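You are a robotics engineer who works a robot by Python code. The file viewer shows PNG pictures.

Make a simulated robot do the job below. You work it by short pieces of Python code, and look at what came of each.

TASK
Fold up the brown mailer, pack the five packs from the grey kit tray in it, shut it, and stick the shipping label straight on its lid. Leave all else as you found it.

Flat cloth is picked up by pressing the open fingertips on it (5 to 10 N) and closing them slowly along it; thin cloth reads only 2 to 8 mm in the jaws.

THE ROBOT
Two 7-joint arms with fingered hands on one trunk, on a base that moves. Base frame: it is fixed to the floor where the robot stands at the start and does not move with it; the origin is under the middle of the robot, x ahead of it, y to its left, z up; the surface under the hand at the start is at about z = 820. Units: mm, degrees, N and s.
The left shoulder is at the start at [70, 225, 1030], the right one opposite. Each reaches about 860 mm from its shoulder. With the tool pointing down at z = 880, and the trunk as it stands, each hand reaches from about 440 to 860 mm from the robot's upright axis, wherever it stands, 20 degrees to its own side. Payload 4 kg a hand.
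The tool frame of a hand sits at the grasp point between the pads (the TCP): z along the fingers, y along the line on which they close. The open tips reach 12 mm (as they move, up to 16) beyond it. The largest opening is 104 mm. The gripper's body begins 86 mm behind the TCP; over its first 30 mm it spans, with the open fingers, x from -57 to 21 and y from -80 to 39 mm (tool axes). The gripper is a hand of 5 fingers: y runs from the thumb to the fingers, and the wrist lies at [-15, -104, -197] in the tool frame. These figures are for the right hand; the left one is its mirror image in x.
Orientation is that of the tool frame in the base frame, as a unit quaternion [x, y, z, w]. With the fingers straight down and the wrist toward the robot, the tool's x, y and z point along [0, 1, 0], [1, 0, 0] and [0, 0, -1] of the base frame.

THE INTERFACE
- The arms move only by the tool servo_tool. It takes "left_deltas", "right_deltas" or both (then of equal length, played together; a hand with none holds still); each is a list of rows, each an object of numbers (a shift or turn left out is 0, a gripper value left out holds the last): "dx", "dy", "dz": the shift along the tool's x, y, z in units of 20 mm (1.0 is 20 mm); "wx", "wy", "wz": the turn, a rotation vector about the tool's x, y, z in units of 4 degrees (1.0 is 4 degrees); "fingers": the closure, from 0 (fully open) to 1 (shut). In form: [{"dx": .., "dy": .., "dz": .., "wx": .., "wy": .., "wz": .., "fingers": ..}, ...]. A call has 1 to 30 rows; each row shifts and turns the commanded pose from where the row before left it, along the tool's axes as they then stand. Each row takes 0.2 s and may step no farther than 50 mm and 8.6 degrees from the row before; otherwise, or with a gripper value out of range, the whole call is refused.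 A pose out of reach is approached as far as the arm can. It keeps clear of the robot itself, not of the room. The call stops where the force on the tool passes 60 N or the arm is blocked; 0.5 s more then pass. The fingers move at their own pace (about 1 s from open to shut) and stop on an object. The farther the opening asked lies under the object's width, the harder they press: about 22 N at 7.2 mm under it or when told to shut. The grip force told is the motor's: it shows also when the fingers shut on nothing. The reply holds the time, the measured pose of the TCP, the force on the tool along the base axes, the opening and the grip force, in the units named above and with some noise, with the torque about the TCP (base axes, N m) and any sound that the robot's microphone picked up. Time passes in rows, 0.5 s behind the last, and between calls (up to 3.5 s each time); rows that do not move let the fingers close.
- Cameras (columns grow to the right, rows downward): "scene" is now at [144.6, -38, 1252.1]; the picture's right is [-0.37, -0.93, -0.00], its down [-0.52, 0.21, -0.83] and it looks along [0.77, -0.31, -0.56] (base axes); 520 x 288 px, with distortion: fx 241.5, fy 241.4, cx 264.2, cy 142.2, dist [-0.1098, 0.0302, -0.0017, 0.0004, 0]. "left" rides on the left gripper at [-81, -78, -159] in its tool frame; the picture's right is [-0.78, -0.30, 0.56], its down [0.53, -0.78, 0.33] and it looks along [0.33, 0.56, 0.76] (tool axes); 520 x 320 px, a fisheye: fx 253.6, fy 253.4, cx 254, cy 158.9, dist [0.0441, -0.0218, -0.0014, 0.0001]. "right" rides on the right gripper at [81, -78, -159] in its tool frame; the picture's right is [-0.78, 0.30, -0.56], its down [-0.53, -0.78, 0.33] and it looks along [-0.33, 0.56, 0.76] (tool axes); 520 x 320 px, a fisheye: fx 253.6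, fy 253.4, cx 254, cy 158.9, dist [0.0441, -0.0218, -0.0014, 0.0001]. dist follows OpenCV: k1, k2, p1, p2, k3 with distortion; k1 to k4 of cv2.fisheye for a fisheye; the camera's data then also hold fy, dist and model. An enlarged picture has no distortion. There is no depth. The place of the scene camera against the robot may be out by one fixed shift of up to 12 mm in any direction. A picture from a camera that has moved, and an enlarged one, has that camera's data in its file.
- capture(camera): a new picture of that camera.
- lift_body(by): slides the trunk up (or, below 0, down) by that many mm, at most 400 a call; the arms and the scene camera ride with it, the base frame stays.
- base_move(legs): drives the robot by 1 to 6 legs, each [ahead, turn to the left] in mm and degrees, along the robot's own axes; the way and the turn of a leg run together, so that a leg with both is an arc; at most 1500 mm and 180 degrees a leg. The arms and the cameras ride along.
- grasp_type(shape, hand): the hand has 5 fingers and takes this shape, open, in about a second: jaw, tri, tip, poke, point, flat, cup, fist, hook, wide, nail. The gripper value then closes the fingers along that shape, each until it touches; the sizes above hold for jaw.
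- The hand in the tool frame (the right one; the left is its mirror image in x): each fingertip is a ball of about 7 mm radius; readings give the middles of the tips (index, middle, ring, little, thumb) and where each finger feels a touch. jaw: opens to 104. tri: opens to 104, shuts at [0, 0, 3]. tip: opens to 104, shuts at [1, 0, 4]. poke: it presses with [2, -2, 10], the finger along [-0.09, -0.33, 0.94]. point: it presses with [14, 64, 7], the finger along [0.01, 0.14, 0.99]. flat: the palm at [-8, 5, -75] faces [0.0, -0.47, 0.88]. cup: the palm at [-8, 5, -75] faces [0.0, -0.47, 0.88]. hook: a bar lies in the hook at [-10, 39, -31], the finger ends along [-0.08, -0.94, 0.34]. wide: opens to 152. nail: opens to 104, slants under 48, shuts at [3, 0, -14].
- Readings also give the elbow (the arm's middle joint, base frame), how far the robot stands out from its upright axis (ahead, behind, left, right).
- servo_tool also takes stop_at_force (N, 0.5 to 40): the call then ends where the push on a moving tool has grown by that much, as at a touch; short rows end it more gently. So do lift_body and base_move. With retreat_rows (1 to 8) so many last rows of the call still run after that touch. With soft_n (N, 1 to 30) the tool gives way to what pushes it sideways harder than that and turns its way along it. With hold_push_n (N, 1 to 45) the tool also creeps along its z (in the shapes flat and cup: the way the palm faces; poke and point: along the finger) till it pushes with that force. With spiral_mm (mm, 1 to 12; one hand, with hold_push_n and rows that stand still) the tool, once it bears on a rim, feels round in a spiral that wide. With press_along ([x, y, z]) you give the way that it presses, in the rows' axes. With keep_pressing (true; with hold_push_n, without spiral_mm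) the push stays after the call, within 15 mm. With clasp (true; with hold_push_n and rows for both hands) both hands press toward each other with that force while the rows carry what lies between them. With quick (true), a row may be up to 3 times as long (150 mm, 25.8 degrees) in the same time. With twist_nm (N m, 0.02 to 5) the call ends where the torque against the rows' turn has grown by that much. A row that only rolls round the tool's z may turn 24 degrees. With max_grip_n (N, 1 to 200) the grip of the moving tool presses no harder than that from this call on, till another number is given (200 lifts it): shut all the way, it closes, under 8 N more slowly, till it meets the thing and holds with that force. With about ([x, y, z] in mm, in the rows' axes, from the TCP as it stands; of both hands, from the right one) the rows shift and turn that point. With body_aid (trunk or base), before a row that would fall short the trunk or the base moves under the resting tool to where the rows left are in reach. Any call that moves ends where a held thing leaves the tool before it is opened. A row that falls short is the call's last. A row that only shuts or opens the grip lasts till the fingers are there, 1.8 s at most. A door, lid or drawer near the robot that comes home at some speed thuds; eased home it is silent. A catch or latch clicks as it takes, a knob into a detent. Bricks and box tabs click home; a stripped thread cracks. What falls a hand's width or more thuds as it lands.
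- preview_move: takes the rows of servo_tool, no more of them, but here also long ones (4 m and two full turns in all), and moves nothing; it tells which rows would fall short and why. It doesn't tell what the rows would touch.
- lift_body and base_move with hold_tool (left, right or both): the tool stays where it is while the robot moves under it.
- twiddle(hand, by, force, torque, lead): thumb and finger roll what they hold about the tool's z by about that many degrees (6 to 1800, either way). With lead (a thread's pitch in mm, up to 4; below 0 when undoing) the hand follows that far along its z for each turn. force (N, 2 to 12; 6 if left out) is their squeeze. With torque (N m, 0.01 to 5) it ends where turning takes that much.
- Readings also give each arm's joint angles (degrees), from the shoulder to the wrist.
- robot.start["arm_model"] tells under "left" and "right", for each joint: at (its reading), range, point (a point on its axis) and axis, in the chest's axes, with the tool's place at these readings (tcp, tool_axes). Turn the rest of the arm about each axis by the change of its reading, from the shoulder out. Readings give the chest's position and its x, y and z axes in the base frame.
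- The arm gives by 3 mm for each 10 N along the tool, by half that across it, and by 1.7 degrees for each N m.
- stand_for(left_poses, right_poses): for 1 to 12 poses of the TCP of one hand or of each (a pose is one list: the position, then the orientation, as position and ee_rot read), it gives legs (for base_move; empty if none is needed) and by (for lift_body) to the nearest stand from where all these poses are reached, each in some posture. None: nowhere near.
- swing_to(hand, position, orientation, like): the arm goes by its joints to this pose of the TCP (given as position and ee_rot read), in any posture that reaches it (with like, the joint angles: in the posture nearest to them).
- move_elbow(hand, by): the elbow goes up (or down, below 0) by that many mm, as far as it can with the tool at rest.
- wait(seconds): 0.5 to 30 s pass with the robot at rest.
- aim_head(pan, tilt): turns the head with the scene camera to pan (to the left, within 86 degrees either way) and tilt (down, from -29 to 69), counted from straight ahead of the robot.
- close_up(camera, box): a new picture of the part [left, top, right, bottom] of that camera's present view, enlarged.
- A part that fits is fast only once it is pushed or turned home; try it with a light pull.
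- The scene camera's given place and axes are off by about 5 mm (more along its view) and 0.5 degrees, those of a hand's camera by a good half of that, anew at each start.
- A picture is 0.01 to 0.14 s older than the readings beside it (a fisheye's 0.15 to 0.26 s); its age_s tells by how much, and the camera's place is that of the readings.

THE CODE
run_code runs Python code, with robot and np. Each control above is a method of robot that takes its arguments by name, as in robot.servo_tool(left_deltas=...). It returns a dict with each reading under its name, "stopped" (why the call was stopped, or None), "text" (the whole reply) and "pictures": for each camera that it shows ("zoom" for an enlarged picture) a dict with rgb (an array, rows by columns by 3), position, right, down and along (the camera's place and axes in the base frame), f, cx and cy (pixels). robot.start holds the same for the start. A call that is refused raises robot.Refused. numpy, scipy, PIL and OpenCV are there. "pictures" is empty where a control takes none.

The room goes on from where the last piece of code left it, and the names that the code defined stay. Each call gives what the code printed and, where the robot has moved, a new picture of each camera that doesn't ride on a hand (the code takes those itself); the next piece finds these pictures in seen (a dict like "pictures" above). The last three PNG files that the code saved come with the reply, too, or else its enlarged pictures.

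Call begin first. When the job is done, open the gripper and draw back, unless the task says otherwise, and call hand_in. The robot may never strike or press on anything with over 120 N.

Request:
begin()

```text
The code runs in /workdir/runs/start0.
t: 0.0
left_position: [610.6, 0.7, 1112.9]
left_ee_rot: [0.707, 0.707, 0.0, 0.001]
left_wrist_force: [-0.4, -0.1, 0.5]
left_ft_torque: [0.0, -0.04, -0.01]
left_opening: 103.5
left_finger_force: 0.0
left_shape: jaw
left_fingertips: [[-6.3, 57.3, 2.4], [11.4, 58.5, 4.1], [28.0, 60.6, 0.2], [43.3, 57.2, -19.2], [-0.6, -59.3, 1.6]]
left_joint angles: [96.1, -3.5, -37.9, 65.8, 33.6, -115.2, 40.2]
left_elbow: [395.5, 194.4, 1080.5]
right_position: [339.4, -378.1, 1021.3]
right_ee_rot: [0.708, 0.707, 0.0, 0.0]
right_wrist_force: [0.6, -0.2, 0.1]
right_ft_torque: [0.02, -0.02, -0.02]
right_opening: 103.8
right_finger_force: 0.2
right_shape: jaw
right_fingertips: [[5.8, 58.1, 2.4], [-11.0, 58.9, 4.3], [-27.3, 58.4, 0.0], [-43.4, 56.7, -19.1], [0.0, -58.9, 2.1]]
right_joint angles: [42.7, 133.2, -20.8, 130.9, 119.7, -55.2, 20.9]
right_elbow: [-66.9, -469.6, 1205.0]
trunk travel left (down, up): [-525.0, 415.0]
robot x, y, heading: [-0.9, 1.5, -0.1]
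stands out: [687.0, 270.0, 308.0, 548.0]
chest position: [-0.9, 0.0, 1030.1]
chest axes: [[1.0, 0.0, -0.0001], [0.0, 1.0, 0.0002], [0.0001, -0.0002, 1.0]]
head pan, tilt: [-21.8, 33.7]
at 0 s; pictures: scene
```

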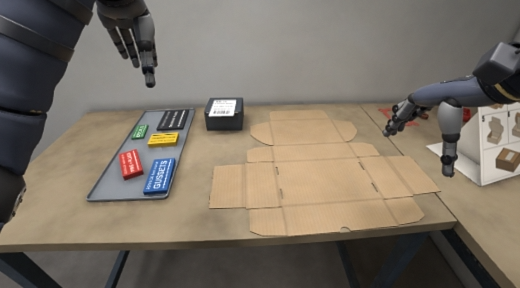

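```python
import json
print({k:(v if k not in('pictures','arm_model','text') else '...') for k,v in robot.start.items()})
print(robot.start['arm_model'])
p=robot.start['pictures']['scene']; print({k:v for k,v in p.items() if k!='rgb'})
from PIL import Image
def save(p,name,scale=1):
    im=Image.fromarray(p['rgb'] if isinstance(p,dict) else p)
    if scale!=1: im=im.resize((int(im.width*scale),int(im.height*scale)),Image.LANCZOS)
    im.save(name)
r=robot.close_up(camera='scene',box=[195,95,455,250]); z=r['pictures']['zoom']; print(z['rgb'].shape,{k:v for k,v in z.items() if k!='rgb'}); save(z,'a.png')
r=robot.close_up(camera='scene',box=[75,85,265,210]); save(r['pictures']['zoom'],'b.png')
r=robot.close_up(camera='scene',box=[370,70,520,200]); save(r['pictures']['zoom'],'c.png')
```

```text
{'stopped': None, 'text': '...', 't': 0.0, 'left_position': [610.6, 0.7, 1112.9], 'left_ee_rot': [0.707, 0.707, 0.0, 0.001], 'left_wrist_force': [-0.4, -0.1, 0.5], 'left_ft_torque': [0.0, -0.04, -0.01], 'left_opening': 103.5, 'left_finger_force': 0.0, 'left_shape': 'jaw', 'left_fingertips': [[-6.3, 57.3, 2.4], [11.4, 58.5, 4.1], [28.0, 60.6, 0.2], [43.3, 57.2, -19.2], [-0.6, -59.3, 1.6]], 'left_joint angles': [96.1, -3.5, -37.9, 65.8, 33.6, -115.2, 40.2], 'left_elbow': [395.5, 194.4, 1080.5], 'right_position': [339.4, -378.1, 1021.3], 'right_ee_rot': [0.708, 0.707, 0.0, 0.0], 'right_wrist_force': [0.6, -0.2, 0.1], 'right_ft_torque': [0.02, -0.02, -0.02], 'right_opening': 103.8, 'right_finger_force': 0.2, 'right_shape': 'jaw', 'right_fingertips': [[5.8, 58.1, 2.4], [-11.0, 58.9, 4.3], [-27.3, 58.4, 0.0], [-43.4, 56.7, -19.1], [0.0, -58.9, 2.1]], 'right_joint angles': [42.7, 133.2, -20.8, 130.9, 119.7, -55.2, 20.9], 'right_elbow': [-66.9, -469.6, 1205.0], 'trunk travel left (down, up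)': [-525.0, 415.0], 'robot x, y, heading': [-0.9, 1.5, -0.1], 'stands out': [687.0, 270.0, 308.0, 548.0], 'chest position': [-0.9, 0.0, 1030.1], 'chest axes': [[1.0, 0.0, -0.0001], [0.0, 1.0, 0.0002], [0.0001, -0.0002, 1.0]], 'head pan, tilt': [-21.8, 33.7], 'pictures': '...', 'arm_model': '...'}
{'left': {'at': [96.05, -3.5, -37.86, 65.85, 33.63, -115.17, 40.21], 'range': [[-66.0, 170.0], [-23.0, 147.0], [-147.0, 147.0], [2.0, 144.0], [-164.0, 164.0], [-115.0, 115.0], [-172.0, 172.0]], 'point': [[69.9, 155.2, 0.1], [69.9, 225.2, 0.0], [168.1, 219.1, 10.5], [395.0, 192.8, 50.5], [443.5, 138.8, 121.0], [505.9, 15.7, 280.3], [539.0, 15.7, 236.4]], 'axis': [[0.0, -1.0, 0.0002], [-0.1056, 0.0002, 0.9944], [-0.9926, 0.061, -0.1054], [0.0169, -0.7881, -0.6153], [-0.296, 0.5838, -0.756], [-0.5149, -0.7642, -0.3885], [-0.6022, -0.0001, 0.7983]], 'slides': [False, False, False, False, False, False, False], 'tcp': [610.4, 0.7, 83.2], 'tool_axes': [[-0.0006, 1.0, -0.0004], [1.0, 0.0006, 0.0005], [0.0005, -0.0004, -1.0]]}, 'right': {'at': [42.67, 133.2, -20.82, 130.86, 119.72, -55.19, 20.89], 'range': [[-66.0, 170.0], [-23.0, 147.0], [-147.0, 147.0], [2.0, 144.0], [-164.0, 164.0], [-115.0, 115.0], [-172.0, 172.0]], 'point': [[69.9, -154.8, 0.1], [69.9, -224.8, 0.1], [23.9, -297.0, 50.0], [-66.0, -470.2, 175.1], [33.1, -455.4, 189.1], [234.7, -393.6, 190.3], [267.8, -393.6, 146.4]], 'axis': [[0.0, -1.0, 0.0002], [-0.7352, -0.0001, -0.6778], [-0.464, -0.7288, 0.5035], [-0.2005, 0.64, 0.7417], [0.9561, 0.2929, 0.0058], [0.2848, -0.9342, 0.2148], [0.6019, -0.0001, -0.7986]], 'slides': [False, False, False, False, False, False, False], 'tcp': [339.1, -378.7, -6.9], 'tool_axes': [[0.0, 1.0, -0.0001], [1.0, 0.0, 0.0001], [0.0001, -0.0001, -1.0]]}}
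{'position': array([ 144.6,  -38. , 1252.1]), 'right': array([-3.712e-01, -9.286e-01, -1.000e-04]), 'down': array([-0.5155,  0.2062, -0.8317]), 'along': array([ 0.7723, -0.3087, -0.5552]), 'f': 241.5, 'cx': 264.2, 'cy': 142.2, 'fy': 241.4, 'dist': array([-0.1098,  0.0302, -0.0017,  0.0004,  0.    ]), 'model': 'radial', 'age_s': 0.036}
(289, 520, 3) {'position': array([ 144.6,  -38. , 1252.1]), 'right': array([-3.712e-01, -9.286e-01, -1.000e-04]), 'down': array([-0.5155,  0.2062, -0.8317]), 'along': array([ 0.7723, -0.3087, -0.5552]), 'f': 416.1, 'cx': 143.1, 'cy': 86.2, 'age_s': 0.036}
at 0 s; pictures: a.png, b.png, c.png
```

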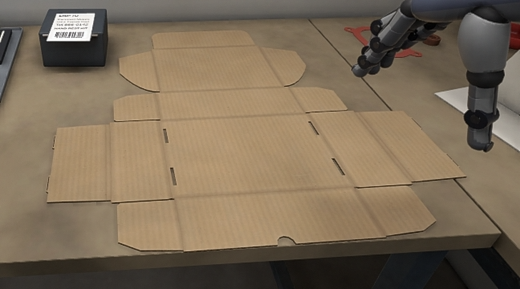

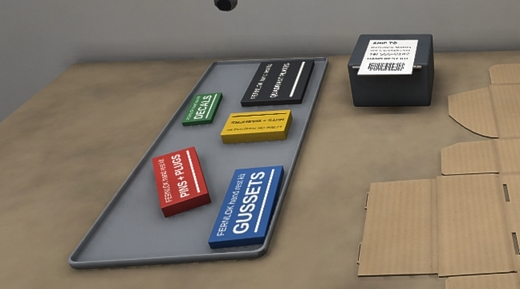

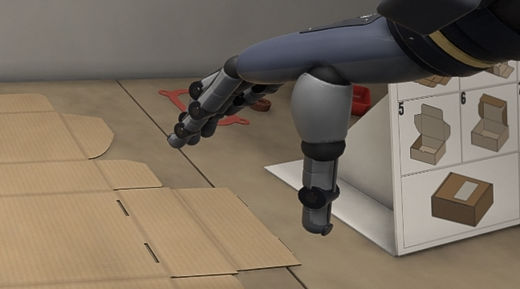

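```python
import cv2
from scipy.spatial.transform import Rotation as Rot
np.set_printoptions(precision=1,suppress=True,linewidth=160)
S=dict(robot.start)
def upd(r):
    for k,v in r.items():
        if k not in('pictures','text'): S[k]=v
    return r
def pose(h): return np.array(S[h+'_position'],float), Rot.from_quat(S[h+'_ee_rot'])
def ray(p,u,v):
    u=float(u);v=float(v)
    K=np.array([[p['f'],0,p['cx']],[0,p.get('fy',p['f']),p['cy']],[0,0,1]],float)
    if 'dist' in p and p.get('model')=='radial':
        x,y=cv2.undistortPoints(np.array([[[u,v]]]),K,np.array(p['dist'],float))[0,0]
    elif 'dist' in p:
        x,y=cv2.fisheye.undistortPoints(np.array([[[u,v]]]),K,np.array(p['dist'],float)[:4])[0,0]
    else:
        x,y=(u-K[0,2])/K[0,0],(v-K[1,2])/K[1,1]
    d=x*np.array(p['right'])+y*np.array(p['down'])+np.array(p['along'])
    return np.array(p['position'],float), d/np.linalg.norm(d)
def onz(p,u,v,z=820):
    o,d=ray(p,u,v); return o+d*(z-o[2])/d[2]
def proj(p,P):
    P=np.atleast_2d(np.array(P,float))-np.array(p['position'])
    C=np.stack([P@np.array(p['right']),P@np.array(p['down']),P@np.array(p['along'])],1)
    K=np.array([[p['f'],0,p['cx']],[0,p.get('fy',p['f']),p['cy']],[0,0,1]],float)
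    if 'dist' in p and p.get('model')=='radial':
        return cv2.projectPoints(C,np.zeros(3),np.zeros(3),K,np.array(p['dist'],float))[0][:,0]
    elif 'dist' in p:
        return cv2.fisheye.projectPoints(C[None],np.zeros(3),np.zeros(3),K,np.array(p['dist'],float)[:4])[0][0]
    return np.stack([C[:,0]/C[:,2]*K[0,0]+K[0,2],C[:,1]/C[:,2]*K[1,1]+K[1,2]],1)
def cap(c):
    r=upd(robot.capture(camera=c)); return r['pictures'][c]
def zoom(c,box):
    r=upd(robot.close_up(camera=c,box=[int(b) for b in box])); return r['pictures']['zoom']
r=upd(robot.aim_head(pan=-60,tilt=30)); print(r['text'])
p=cap('scene'); save(p,'a.png',2)
save(cap('right'),'b.png',2); save(cap('left'),'c.png',2)
```

```text
t: 1.4
left_position: [610.6, 0.7, 1113.0]
left_ee_rot: [0.707, 0.707, 0.0, 0.001]
left_wrist_force: [-0.7, -0.1, -0.1]
left_ft_torque: [0.0, 0.01, -0.01]
left_opening: 103.5
left_finger_force: 0.0
left_shape: jaw
left_fingertips: [[-6.3, 57.3, 2.4], [11.4, 58.5, 4.1], [28.0, 60.6, 0.2], [43.3, 57.2, -19.2], [-0.6, -59.3, 1.6]]
left_joint angles: [96.1, -3.5, -37.9, 65.8, 33.6, -115.2, 40.2]
left_elbow: [395.5, 194.4, 1080.5]
right_position: [339.4, -378.1, 1021.3]
right_ee_rot: [0.708, 0.707, 0.0, 0.0]
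right_wrist_force: [-0.6, 0.1, -0.2]
right_ft_torque: [0.03, 0.0, -0.02]
right_opening: 103.8
right_finger_force: 0.0
right_shape: jaw
right_fingertips: [[5.8, 58.1, 2.4], [-11.0, 58.9, 4.3], [-27.3, 58.4, 0.0], [-43.4, 56.7, -19.1], [0.0, -58.9, 2.1]]
right_joint angles: [42.7, 133.2, -20.8, 130.9, 119.7, -55.2, 20.9]
right_elbow: [-66.9, -469.6, 1205.0]
trunk travel left (down, up): [-525.0, 415.0]
robot x, y, heading: [-0.9, 1.5, -0.1]
stands out: [687.0, 270.0, 308.0, 548.0]
chest position: [-0.9, 0.0, 1030.1]
chest axes: [[1.0, 0.0, -0.0001], [0.0, 1.0, 0.0002], [0.0001, -0.0002, 1.0]]
head pan, tilt: [-60.0, 30.0]
at 1 s; pictures: scene, a.png, b.png, c.png
```

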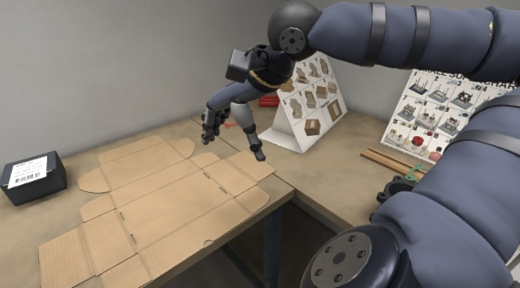

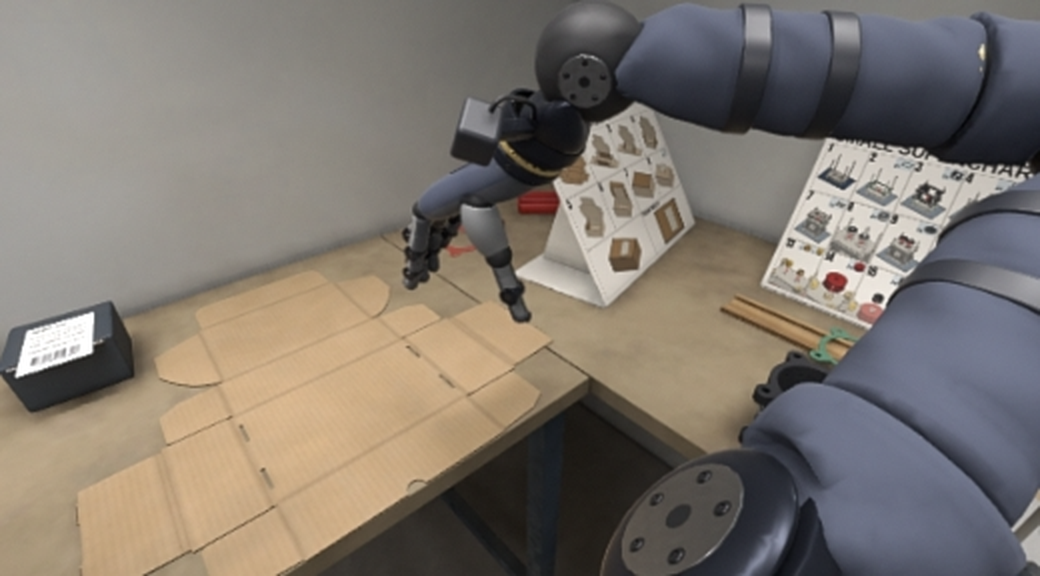

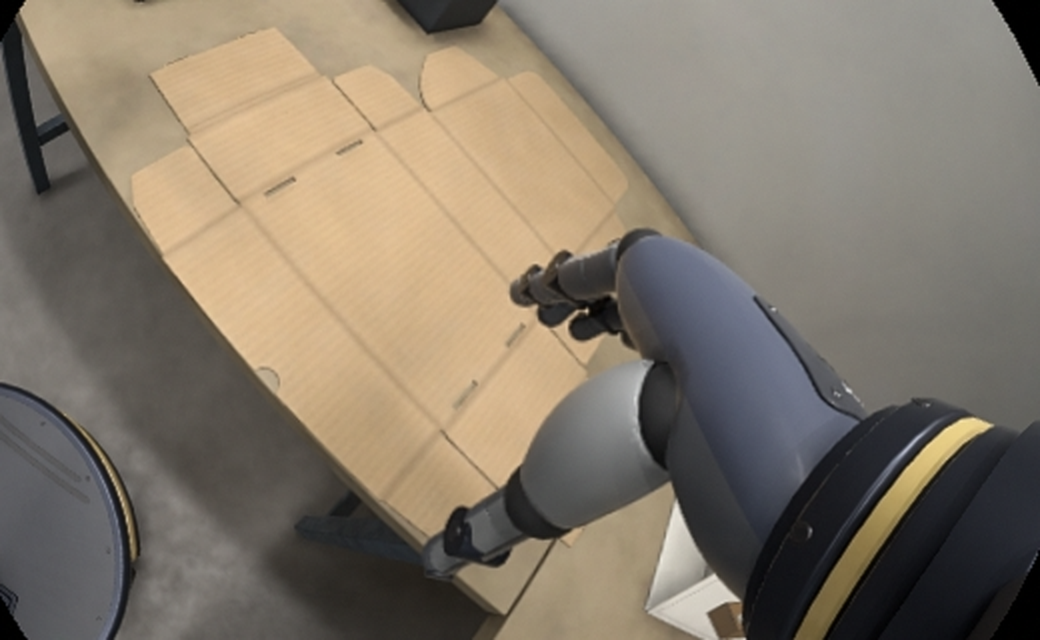

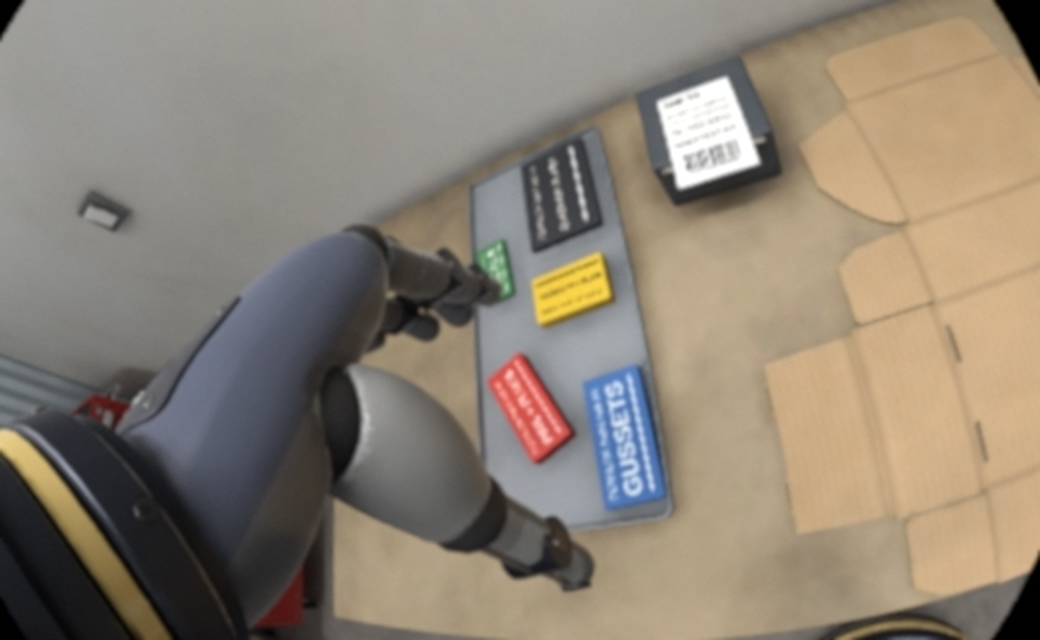

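```python
z=zoom('scene',[260,45,360,160]); print(z['rgb'].shape); save(z,'a.png',2)
for uv in [(303,152),(347,113),(258,137),(325,52)]: print(uv,onz(p,*uv))
p0=robot.start['pictures']['scene']
for uv in [(0,247),(457,224),(88,110),(357,104),(209,208),(214,166),(249,231),(287,236),(423,218),(441,191),(270,111),(320,110),(281,206),(384,199),(275,162),(358,157)]: print(uv,onz(p0,*uv))
```

```text
(289, 520, 3)
(303, 152) [ 334.5 -755.2  820. ]
(347, 113) [  283.8 -1175.6   820. ]
(258, 137) [ 521.9 -769.   820. ]
(325, 52) [  890.2 -2770.4   820. ]
(0, 247) [583.  377.9 820. ]
(457, 224) [ 276.7 -556.4  820. ]
(88, 110) [1259.9  337.1  820. ]
(357, 104) [ 872.5 -760.8  820. ]
(209, 208) [538.3 -57.8 820. ]
(214, 166) [ 685.8 -101.7  820. ]
(249, 231) [ 445.4 -123.8  820. ]
(287, 236) [ 404.6 -192.5  820. ]
(423, 218) [ 322.2 -497.8  820. ]
(441, 191) [ 363.5 -617.9  820. ]
(270, 111) [ 946.  -383.3  820. ]
(320, 110) [ 880.2 -576.1  820. ]
(281, 206) [ 483.1 -215.3  820. ]
(384, 199) [ 404.7 -456.7  820. ]
(275, 162) [ 638.9 -269.   820. ]
(358, 157) [ 566.8 -509.4  820. ]
at 1 s; pictures: a.png
```

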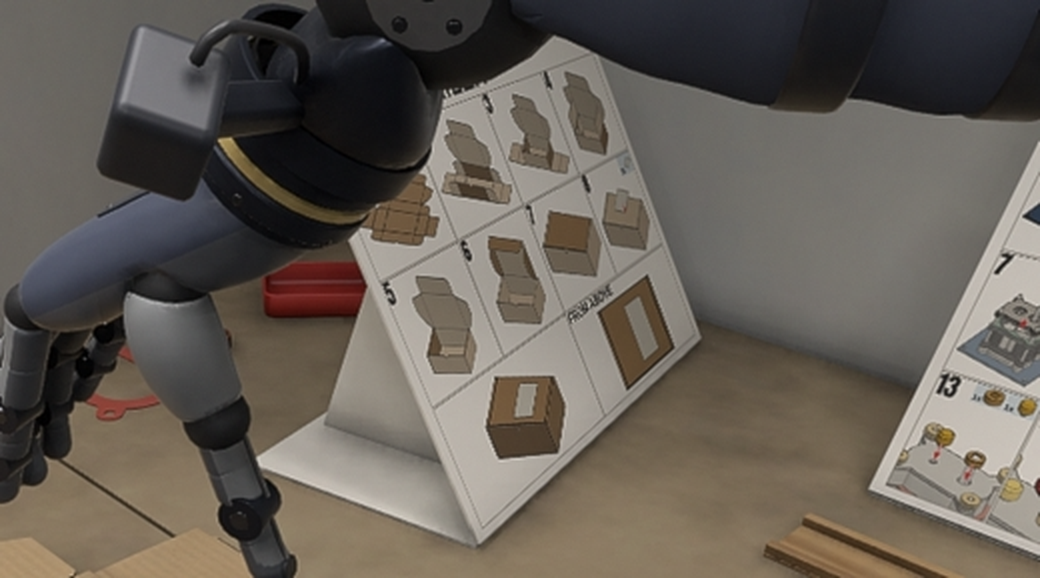

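```python
from scipy.spatial.transform import Slerp
def rows_from(p,R,way,step=40,astep=7.5):
    """way: list of (pos,Rot,fingers or None[,nrows])"""
    rows=[]
    for w in way:
        q,Q,f=np.array(w[0],float),w[1],w[2]
        ang=np.degrees((R.inv()*Q).magnitude())
        n=max(1,int(np.ceil(np.linalg.norm(q-p)/step)),int(np.ceil(ang/astep)))
        if len(w)>3 and w[3]: n=max(n,w[3])
        rv=(R.inv()*Q).as_rotvec()/n; dp=(q-p)/n
        for i in range(n):
            d=R.inv().apply(dp)/20; wv=np.degrees(rv)/4
            row=dict(dx=d[0],dy=d[1],dz=d[2],wx=wv[0],wy=wv[1],wz=wv[2])
            row={k:float(v) for k,v in row.items()}
            if f is not None: row['fingers']=float(f)
            rows.append(row); p=p+dp; R=R*Rot.from_rotvec(rv)
    return rows
def brief(r,hs=('left','right')):
    s='t=%.1f stop=%s'%(r['t'],r['stopped'])
    for h in hs:
        s+='\n  %s p=%s F=%s T=%s open=%.1f g=%.1f'%(h,np.array(r[h+'_position']),np.array(r[h+'_wrist_force']),r[h+'_ft_torque'],r[h+'_opening'],r[h+'_finger_force'])
    known=('t:','left_','right_','trunk','robot x','stands','chest','head')
    for l in r['text'].split('\n'):
        if not l.startswith(known) or 'touch' in l: s+='\n  | '+l
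    print(s)
def go(h,pos=None,R=None,f=None,step=40,astep=7.5,n=None,quiet=False,**kw):
    p0,R0=pose(h)
    if pos is None: pos=p0
    if R is None: R=R0
    rows=rows_from(p0,R0,[(pos,R,f,n)],step,astep)
    for i in range(0,len(rows),30):
        r=upd(getattr(robot,'servo_tool')(**{h+'_deltas':rows[i:i+30]},**kw))
        if r['stopped']: break
    if not quiet: brief(r,(h,))
    return r
DOWN=Rot.from_matrix(np.array([[0,1,0],[1,0,0],[0,0,-1]]).T)
r=go('right',[520,-250,1080])
print(S['right_joint angles'],S['right_elbow'])
upd(robot.aim_head(pan=-75,tilt=22))
p=cap('scene'); save(p,'a.png',2)
```

```text
t=3.7 stop=None
  right p=[ 521.1 -249.8 1081.2] F=[-0.2 -0.5 -0.1] T=[0.0, -0.02, -0.02] open=103.8 g=0.0
  | right joints allow a turn about the tool's z of: [70.0, -120.0]
[-17.5, 137.3, 38.2, 103.3, 111.8, -61.1, 43.1] [162.2, -438.5, 1262.6]
at 5 s; pictures: scene, a.png
```

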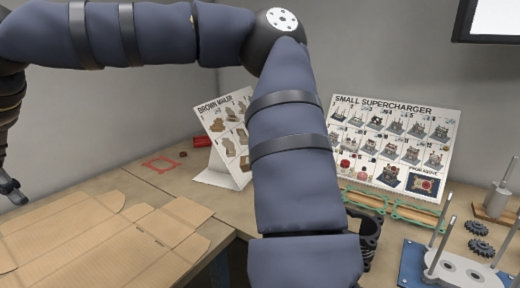

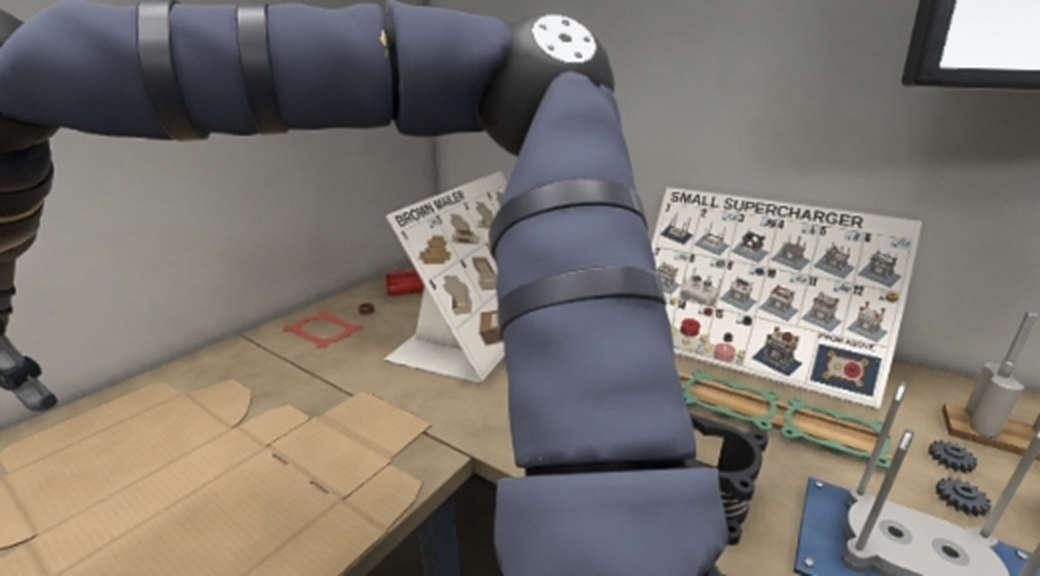

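```python
r=upd(robot.move_elbow(hand='right',by=-140)); brief(r,('right',)); print(S['right_joint angles'],S['right_elbow'])
upd(robot.aim_head(pan=-68,tilt=22))
p=cap('scene'); save(p,'a.png',2)
```

```text
t=6.8 stop=None
  right p=[ 520.8 -250.4 1081.5] F=[-0.5 -0.1  0.2] T=[-0.02, 0.0, -0.01] open=103.8 g=0.0
[-64.0, 125.6, 102.6, 103.3, 84.6, -94.9, 48.0] [256.1, -479.7, 1123.8]
at 8 s; pictures: scene, a.png
```

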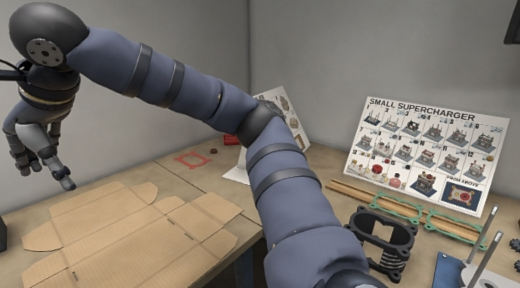

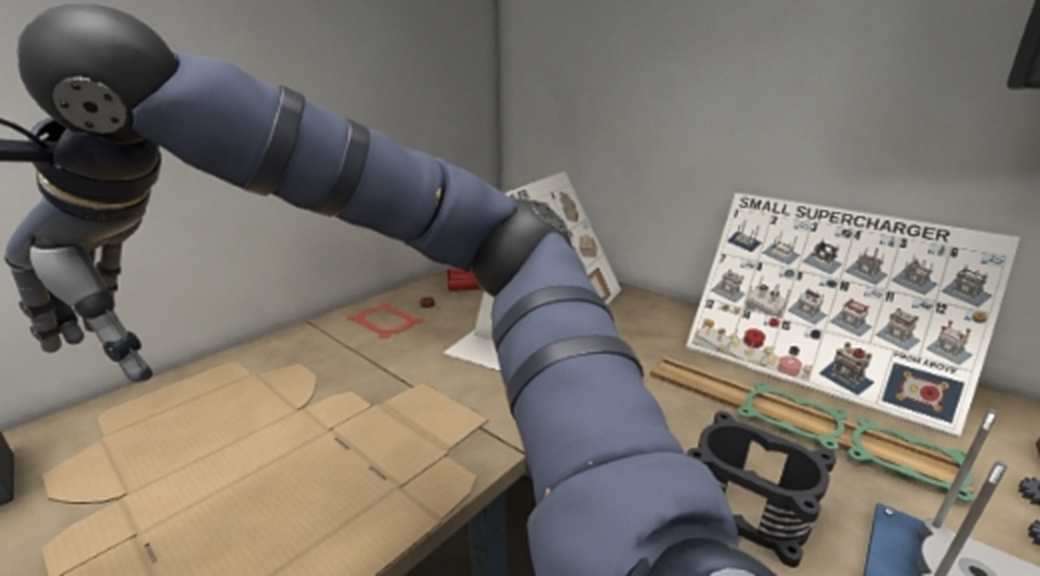

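```python
for uv in [(344,174),(480,218),(326,186),(380,255),(222,176),(310,148),(262,230)]: print(uv,onz(p,*uv))
AM=robot.start['arm_model']
def fk(h,q,full=False):
    m=AM[h]; R=np.eye(3); t=np.zeros(3); pts=[]; axs=[]
    for i in range(7):
        a=np.array(m['axis'][i]); a=a/np.linalg.norm(a); c=np.array(m['point'][i])
        pts.append(R@c+t); axs.append(R@a)
        Ri=Rot.from_rotvec(a*np.radians(q[i]-m['at'][i])).as_matrix()
        t=R@(c-Ri@c)+t; R=R@Ri
    P=R@np.array(m['tcp'])+t; A=R@np.array(m['tool_axes']).T
    C=np.array(S['chest axes']).T; c0=np.array(S['chest position'])
    if full: return C@P+c0, Rot.from_matrix(C@A), np.array(pts)@C.T+c0, np.array(axs)@C.T
    return C@P+c0, Rot.from_matrix(C@A)
P,R=fk('right',S['right_joint angles']); print(P,R.as_quat(),S['right_position'])
from scipy.optimize import least_squares
def ik(h,pos,R,q0=None,w=0.02,margin=4):
    q0=np.array(S[h+'_joint angles'] if q0 is None else q0,float)
    rg=np.array(AM[h]['range']); lo=rg[:,0]+margin; hi=rg[:,1]-margin
    def f(q):
        P,Q=fk(h,q); return np.r_[P-pos,np.degrees((R.inv()*Q).as_rotvec())*3,w*(q-q0)]
    s=least_squares(f,np.clip(q0,lo+.1,hi-.1),bounds=(lo,hi))
    e=f(s.x); return s.x,np.linalg.norm(e[:3]),np.linalg.norm(e[3:6])/3
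CAM={'right':dict(p=np.array([81,-78,-159.]),r=np.array([-0.78,0.30,-0.56]),d=np.array([-0.53,-0.78,0.33]),a=np.array([-0.33,0.56,0.76])),
     'left':dict(p=np.array([-81,-78,-159.]),r=np.array([-0.78,-0.30,0.56]),d=np.array([0.53,-0.78,0.33]),a=np.array([0.33,0.56,0.76]))}
for h in CAM:
    c=cap(h); P,R=pose(h)
    print(h,R.inv().apply(c['position']-P),np.round(R.inv().apply([c['right'],c['down'],c['along']])*1000))
```

```text
(344, 174) [ 105.  -953.8  820. ]
(480, 218) [-306.1 -821.6  820. ]
(326, 186) [ 156.9 -843.2  820. ]
(380, 255) [ -13.7 -578.9  820. ]
(222, 176) [ 529.5 -769.1  820. ]
(310, 148) [  279.8 -1154.3   820. ]
(262, 230) [ 281.7 -560.2  820. ]
[ 520.4 -250.5 1081.8] [ 0.7  0.7  0.  -0. ] [520.3, -250.1, 1081.8]
right [  80.1  -76.6 -158.4] [[-775.  298. -557.]
 [-537. -776.  332.]
 [-333.  556.  762.]]
left [ -81.9  -78.3 -160.4] [[-774. -296.  559.]
 [ 536. -778.  329.]
 [ 337.  555.  761.]]
at 8 s; pictures: none, as the robot has not moved
```

```python
def campose(h,cpos,target,roll,off=(-0.33,-0.2)):
    c=CAM[h]; sx=1 if h=='right' else -1
    v=c['a']+off[0]*sx*c['r']+off[1]*c['d']; v/=np.linalg.norm(v)
    w=np.array(target,float)-cpos; w/=np.linalg.norm(w)
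    R0,_=Rot.align_vectors([w,[0,0,-1]],[v,c['d']],weights=[1e4,1])
    R=Rot.from_rotvec(w*np.radians(roll))*R0
    return np.array(cpos)-R.apply(c['p']),R
qs=[42.7, 133.2, -20.8, 130.9, 119.7, -55.2, 20.9]
for roll in range(-180,180,30):
    P,R=campose('right',np.array([110,-730,1220.]),[350,-950,950],roll)
    best=None
    for q0 in (qs,S['right_joint angles'],[0,90,0,60,0,0,0]):
        q,e,a=ik('right',P,R,q0)
        if best is None or e+a<best[1]+best[2]-0.5: best=(q,e,a)
    pts=fk('right',best[0],True)[2]
    print(roll,P,best[0],round(best[1],1),round(best[2],1),'elbow',pts[3],'wrist',pts[5])
```

```text
-180 [ 279.9 -806.6 1163.4] [  52.   125.7  -35.5   78.6  102.8  -65.1 -139.1] 0.0 0.0 elbow [ -65.1 -499.6 1156. ] wrist [ 159.7 -667.  1290.1]
-150 [ 260.4 -846.6 1178.7] [  43.6  122.1  -26.8   62.9  105.5  -67.5 -119.1] 0.0 0.0 elbow [ -33.6 -509.2 1164.1] wrist [ 151.1 -707.7 1315.7]
-120 [ 226.9 -879.3 1175.6] [  36.5  120.   -21.3   47.4  109.4  -68.9 -100.8] 0.0 0.0 elbow [ -10.4 -514.1 1169.2] wrist [ 124.  -747.5 1324.1]
-90 [ 188.3 -896.  1154.8] [ 35.5 118.7 -21.9  37.2 112.2 -69.6 -80.5] 0.0 0.0 elbow [  -4.1 -517.8 1164.9] wrist [  85.7 -775.7 1313. ]
-60 [ 154.9 -892.3 1122.1] [ 46.8 119.4 -32.5  39.6 111.5 -68.4 -53.6] 0.0 0.0 elbow [ -30.8 -517.6 1147.1] wrist [  46.4 -784.8 1285.5]
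-30 [ 135.6 -869.1 1086.1] [ 60.3 125.6 -49.8  52.5 113.4 -63.2 -21.4] 0.0 0.0 elbow [ -80.7 -502.  1130.5] wrist [  16.6 -772.3 1248.8]
0 [ 135.7 -832.6 1056.5] [ 65.  134.8 -62.7  68.4 117.2 -55.   12.8] 0.0 0.0 elbow [-126.2 -471.6 1131.7] wrist [   4.3 -741.6 1212.9]
30 [ 155.1 -792.7 1041.2] [ 61.9 143.  -69.9  83.5 121.2 -45.6  47.7] 0.0 0.0 elbow [-150.2 -438.4 1155.2] wrist [  12.9 -700.9 1187.3]
60 [ 188.7 -760.  1044.4] [ 71.4 143.  -66.6  95.1 104.5 -51.8  92.6] 0.0 0.0 elbow [-167.7 -438.  1118.4] wrist [  39.9 -661.1 1178.9]
90 [ 227.3 -743.3 1065.1] [ 66.1 143.  -62.9 101.  104.  -50.4 131.2] 0.0 0.0 elbow [-158.4 -437.6 1141.1] wrist [  78.2 -632.9 1190. ]
120 [ 260.7 -747.  1097.9] [ 53.7 143.  -56.9  99.7 -68.5  46.2 -16.5] 0.0 0.0 elbow [-128.8 -436.8 1189.1] wrist [ 117.6 -623.8 1217.6]
150 [ 280.  -770.2 1133.9] [  59.6  130.9  -45.2   91.7  100.8  -61.5 -163. ] 0.0 0.0 elbow [-100.8 -483.6 1146.4] wrist [ 147.4 -636.2 1254.2]
at 8 s; pictures: none, as the robot has not moved
```

```python
r=upd(robot.move_elbow(hand='right',by=120))
r=go('right',[450,-400,1200])
P,R=campose('right',np.array([110,-730,1235.]),[350,-950,950],-150)
r=upd(robot.swing_to(hand='right',position=P.tolist(),orientation=R.as_quat().tolist(),like=[43.6,122.1,-26.8,62.9,105.5,-67.5,-119.1])); brief(r,('right',))
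pc=cap('right'); save(pc,'a.png',2)
```

```text
t=12.0 stop=None
  right p=[ 450.2 -400.7 1201.2] F=[ 0.  -0.1 -0.2] T=[0.02, 0.01, 0.0] open=103.8 g=0.1
  | right joints allow a turn about the tool's z of: [80.0, -80.0]
t=15.3 stop=None
  right p=[ 258.9 -847.4 1188.2] F=[-1.3 -0.4 -0.2] T=[0.0, -0.01, -0.02] open=103.8 g=0.0
at 15 s; pictures: scene, a.png
```

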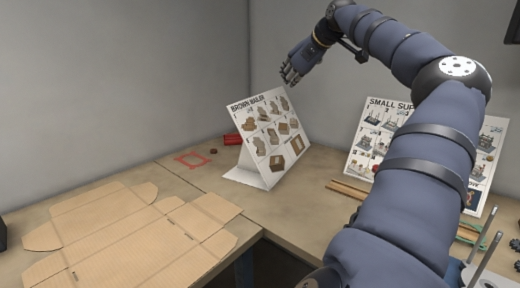

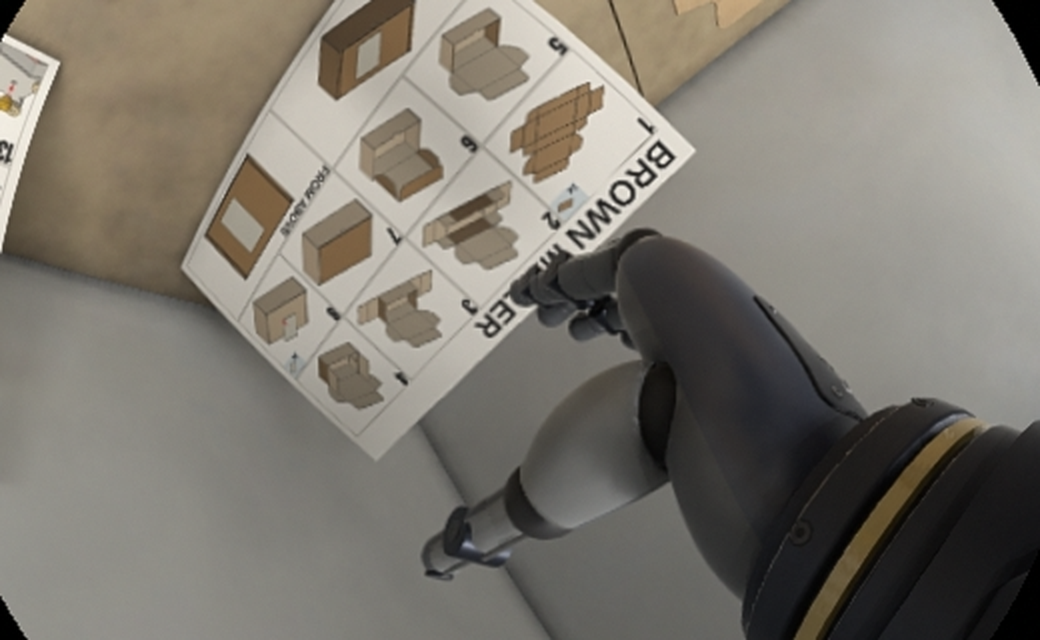

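```python
def zs(c,box,name,rot=0,scale=2):
    z=zoom(c,box); im=Image.fromarray(z['rgb']); im=im.resize((int(im.width*scale),int(im.height*scale)),Image.LANCZOS)
    if rot: im=im.rotate(rot,Image.BICUBIC,expand=True)
    im.save(name); return z
zs('right',[170,0,320,140],'a.png',-225+90)
zs('right',[115,85,265,215],'b.png',-225+90)
zs('right',[85,0,235,145],'c.png',-225+90)
```

```text
at 15 s; pictures: a.png, b.png, c.png
```

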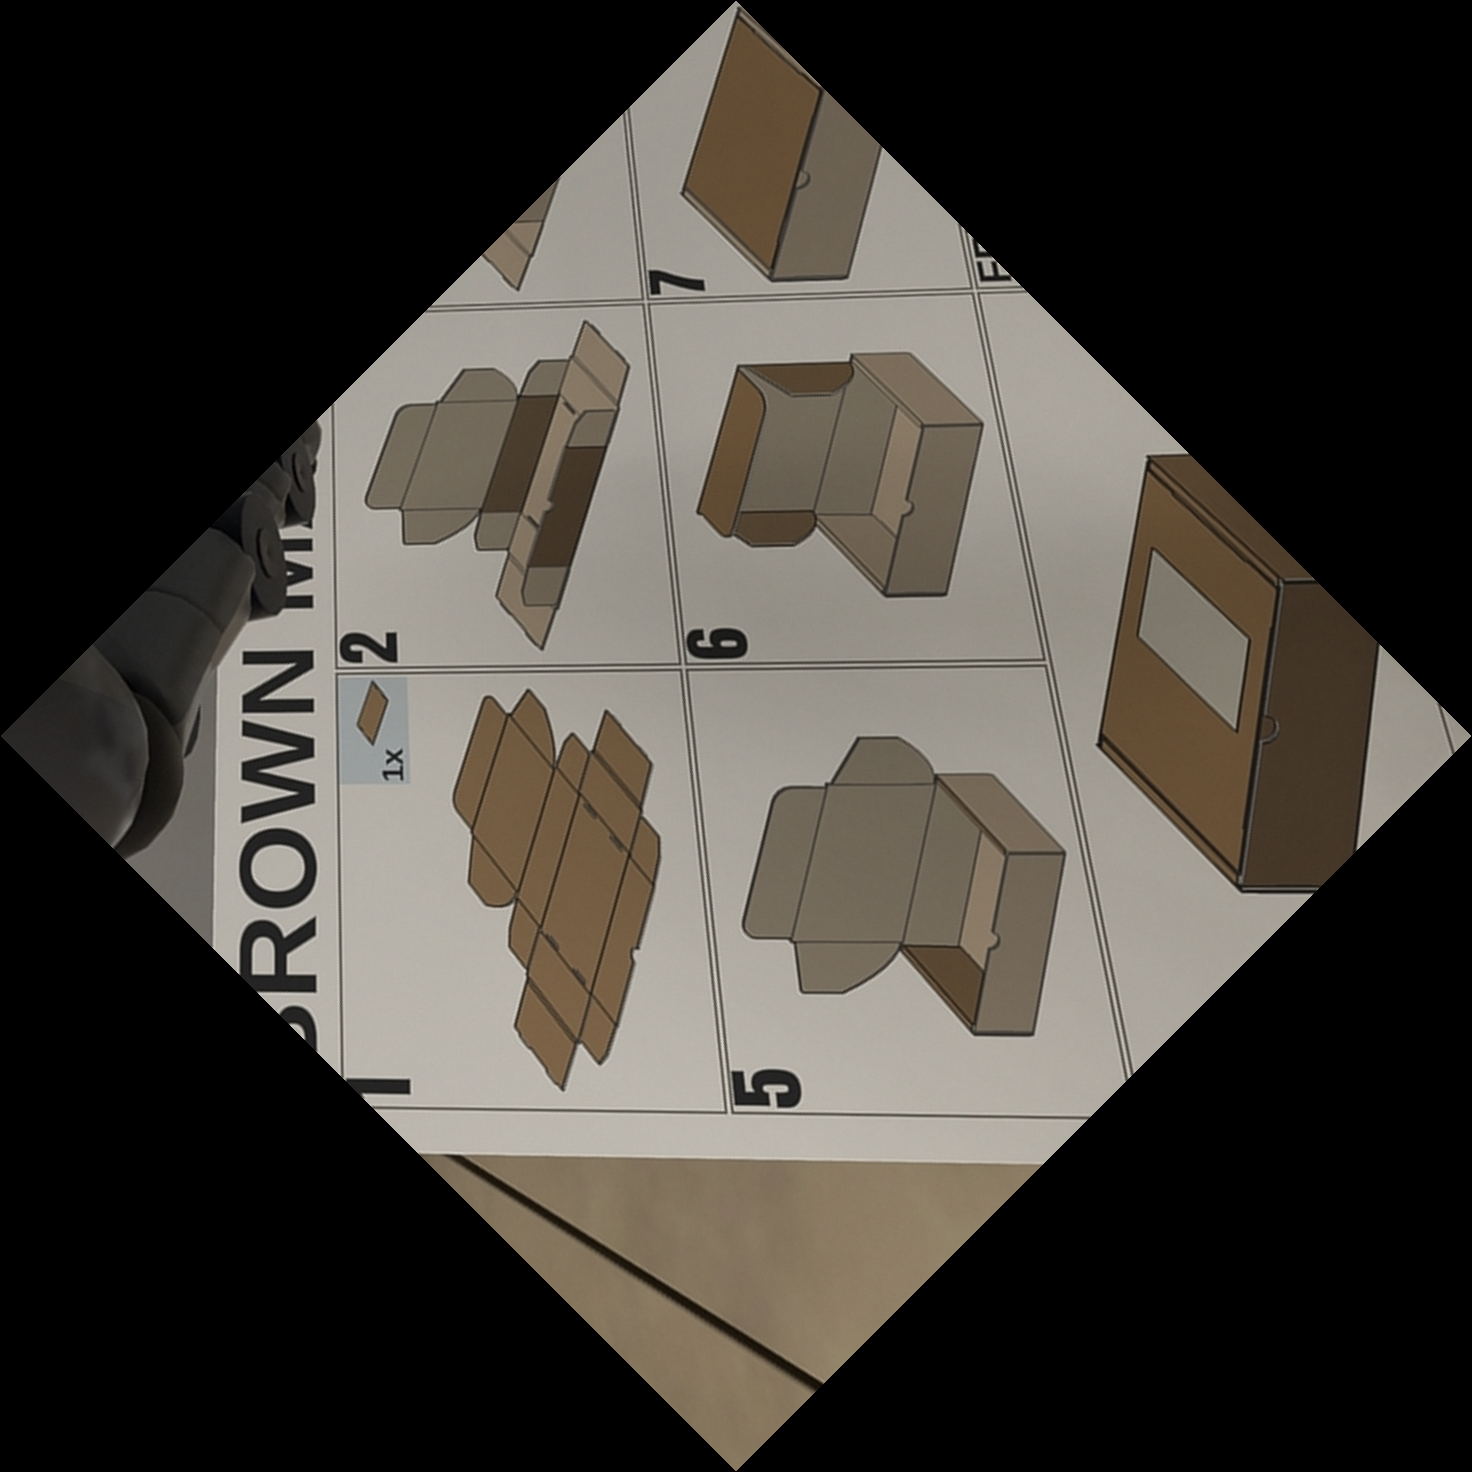

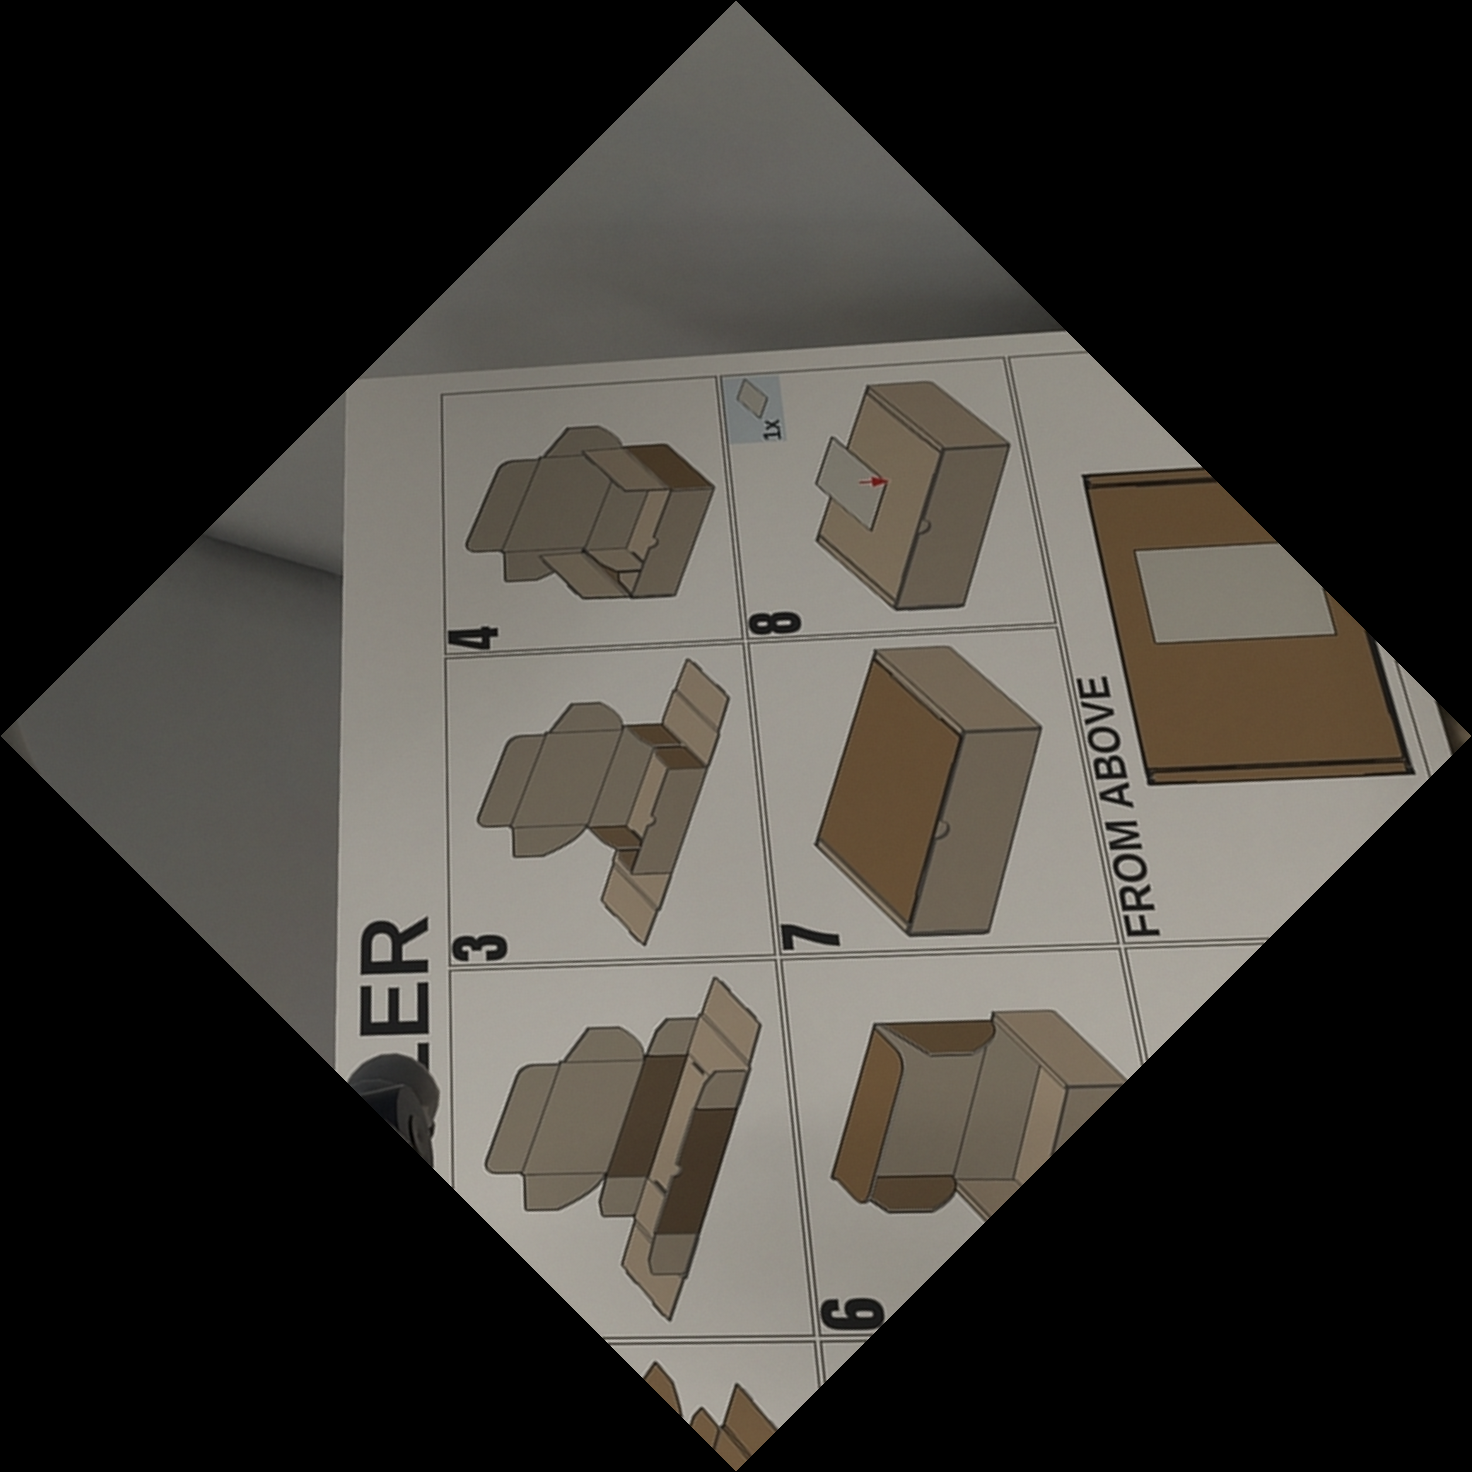

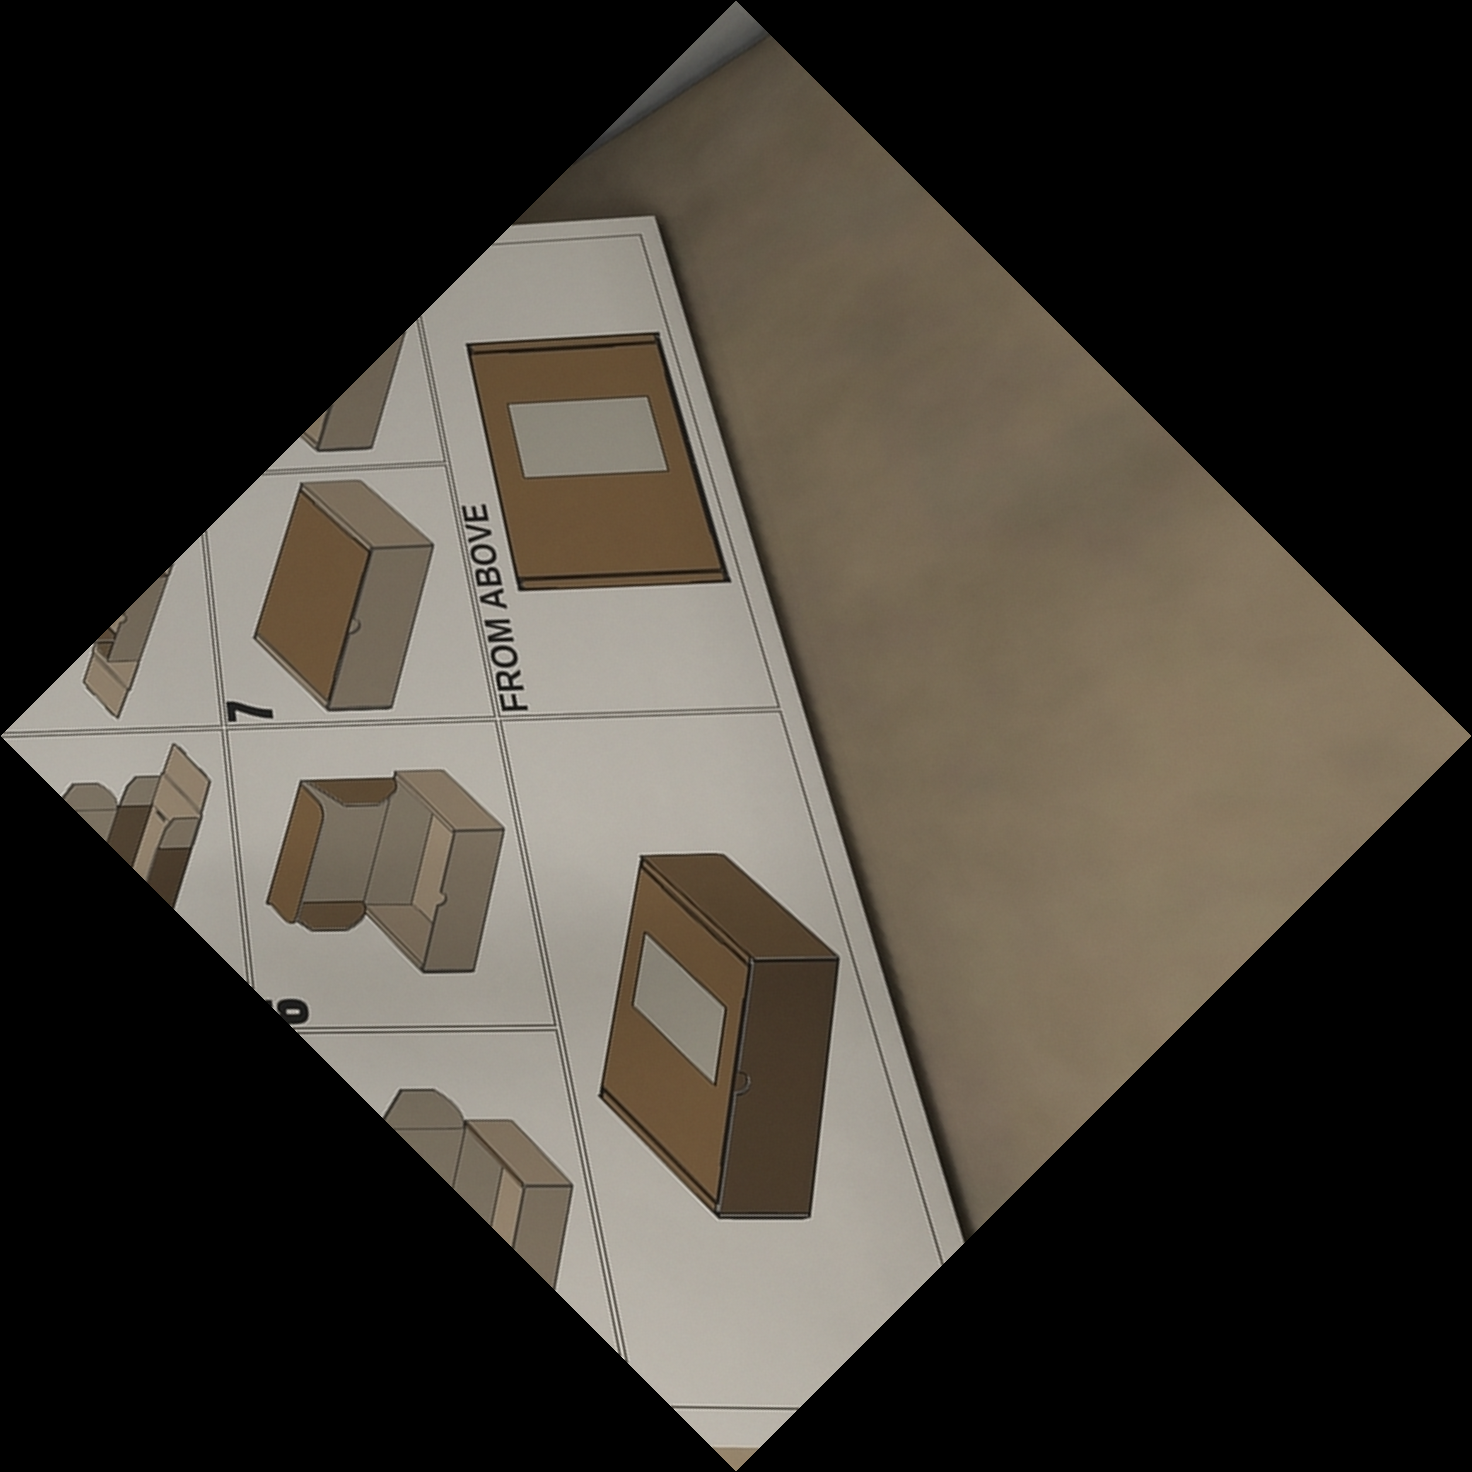

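```python
r=upd(robot.swing_to(hand='right',position=[400,-420,1180],orientation=DOWN.as_quat().tolist(),like=qs)); brief(r,('right',)); print(S['right_joint angles'],S['right_elbow'])
upd(robot.aim_head(pan=-40,tilt=62)); p1=cap('scene'); save(p1,'a.png',2)
upd(robot.aim_head(pan=-25,tilt=40)); p2=cap('scene'); save(p2,'b.png',2)
pr=cap('right'); save(pr,'c.png',2)
```

```text
t=18.4 stop=None
  right p=[ 399.4 -420.1 1179.4] F=[0.6 0.7 0.2] T=[0.05, 0.01, -0.03] open=103.8 g=0.0
[19.0, 130.3, 10.1, 94.7, 127.9, -76.7, 10.3] [18.7, -473.0, 1241.4]
at 21 s; pictures: scene, a.png, b.png, c.png
```

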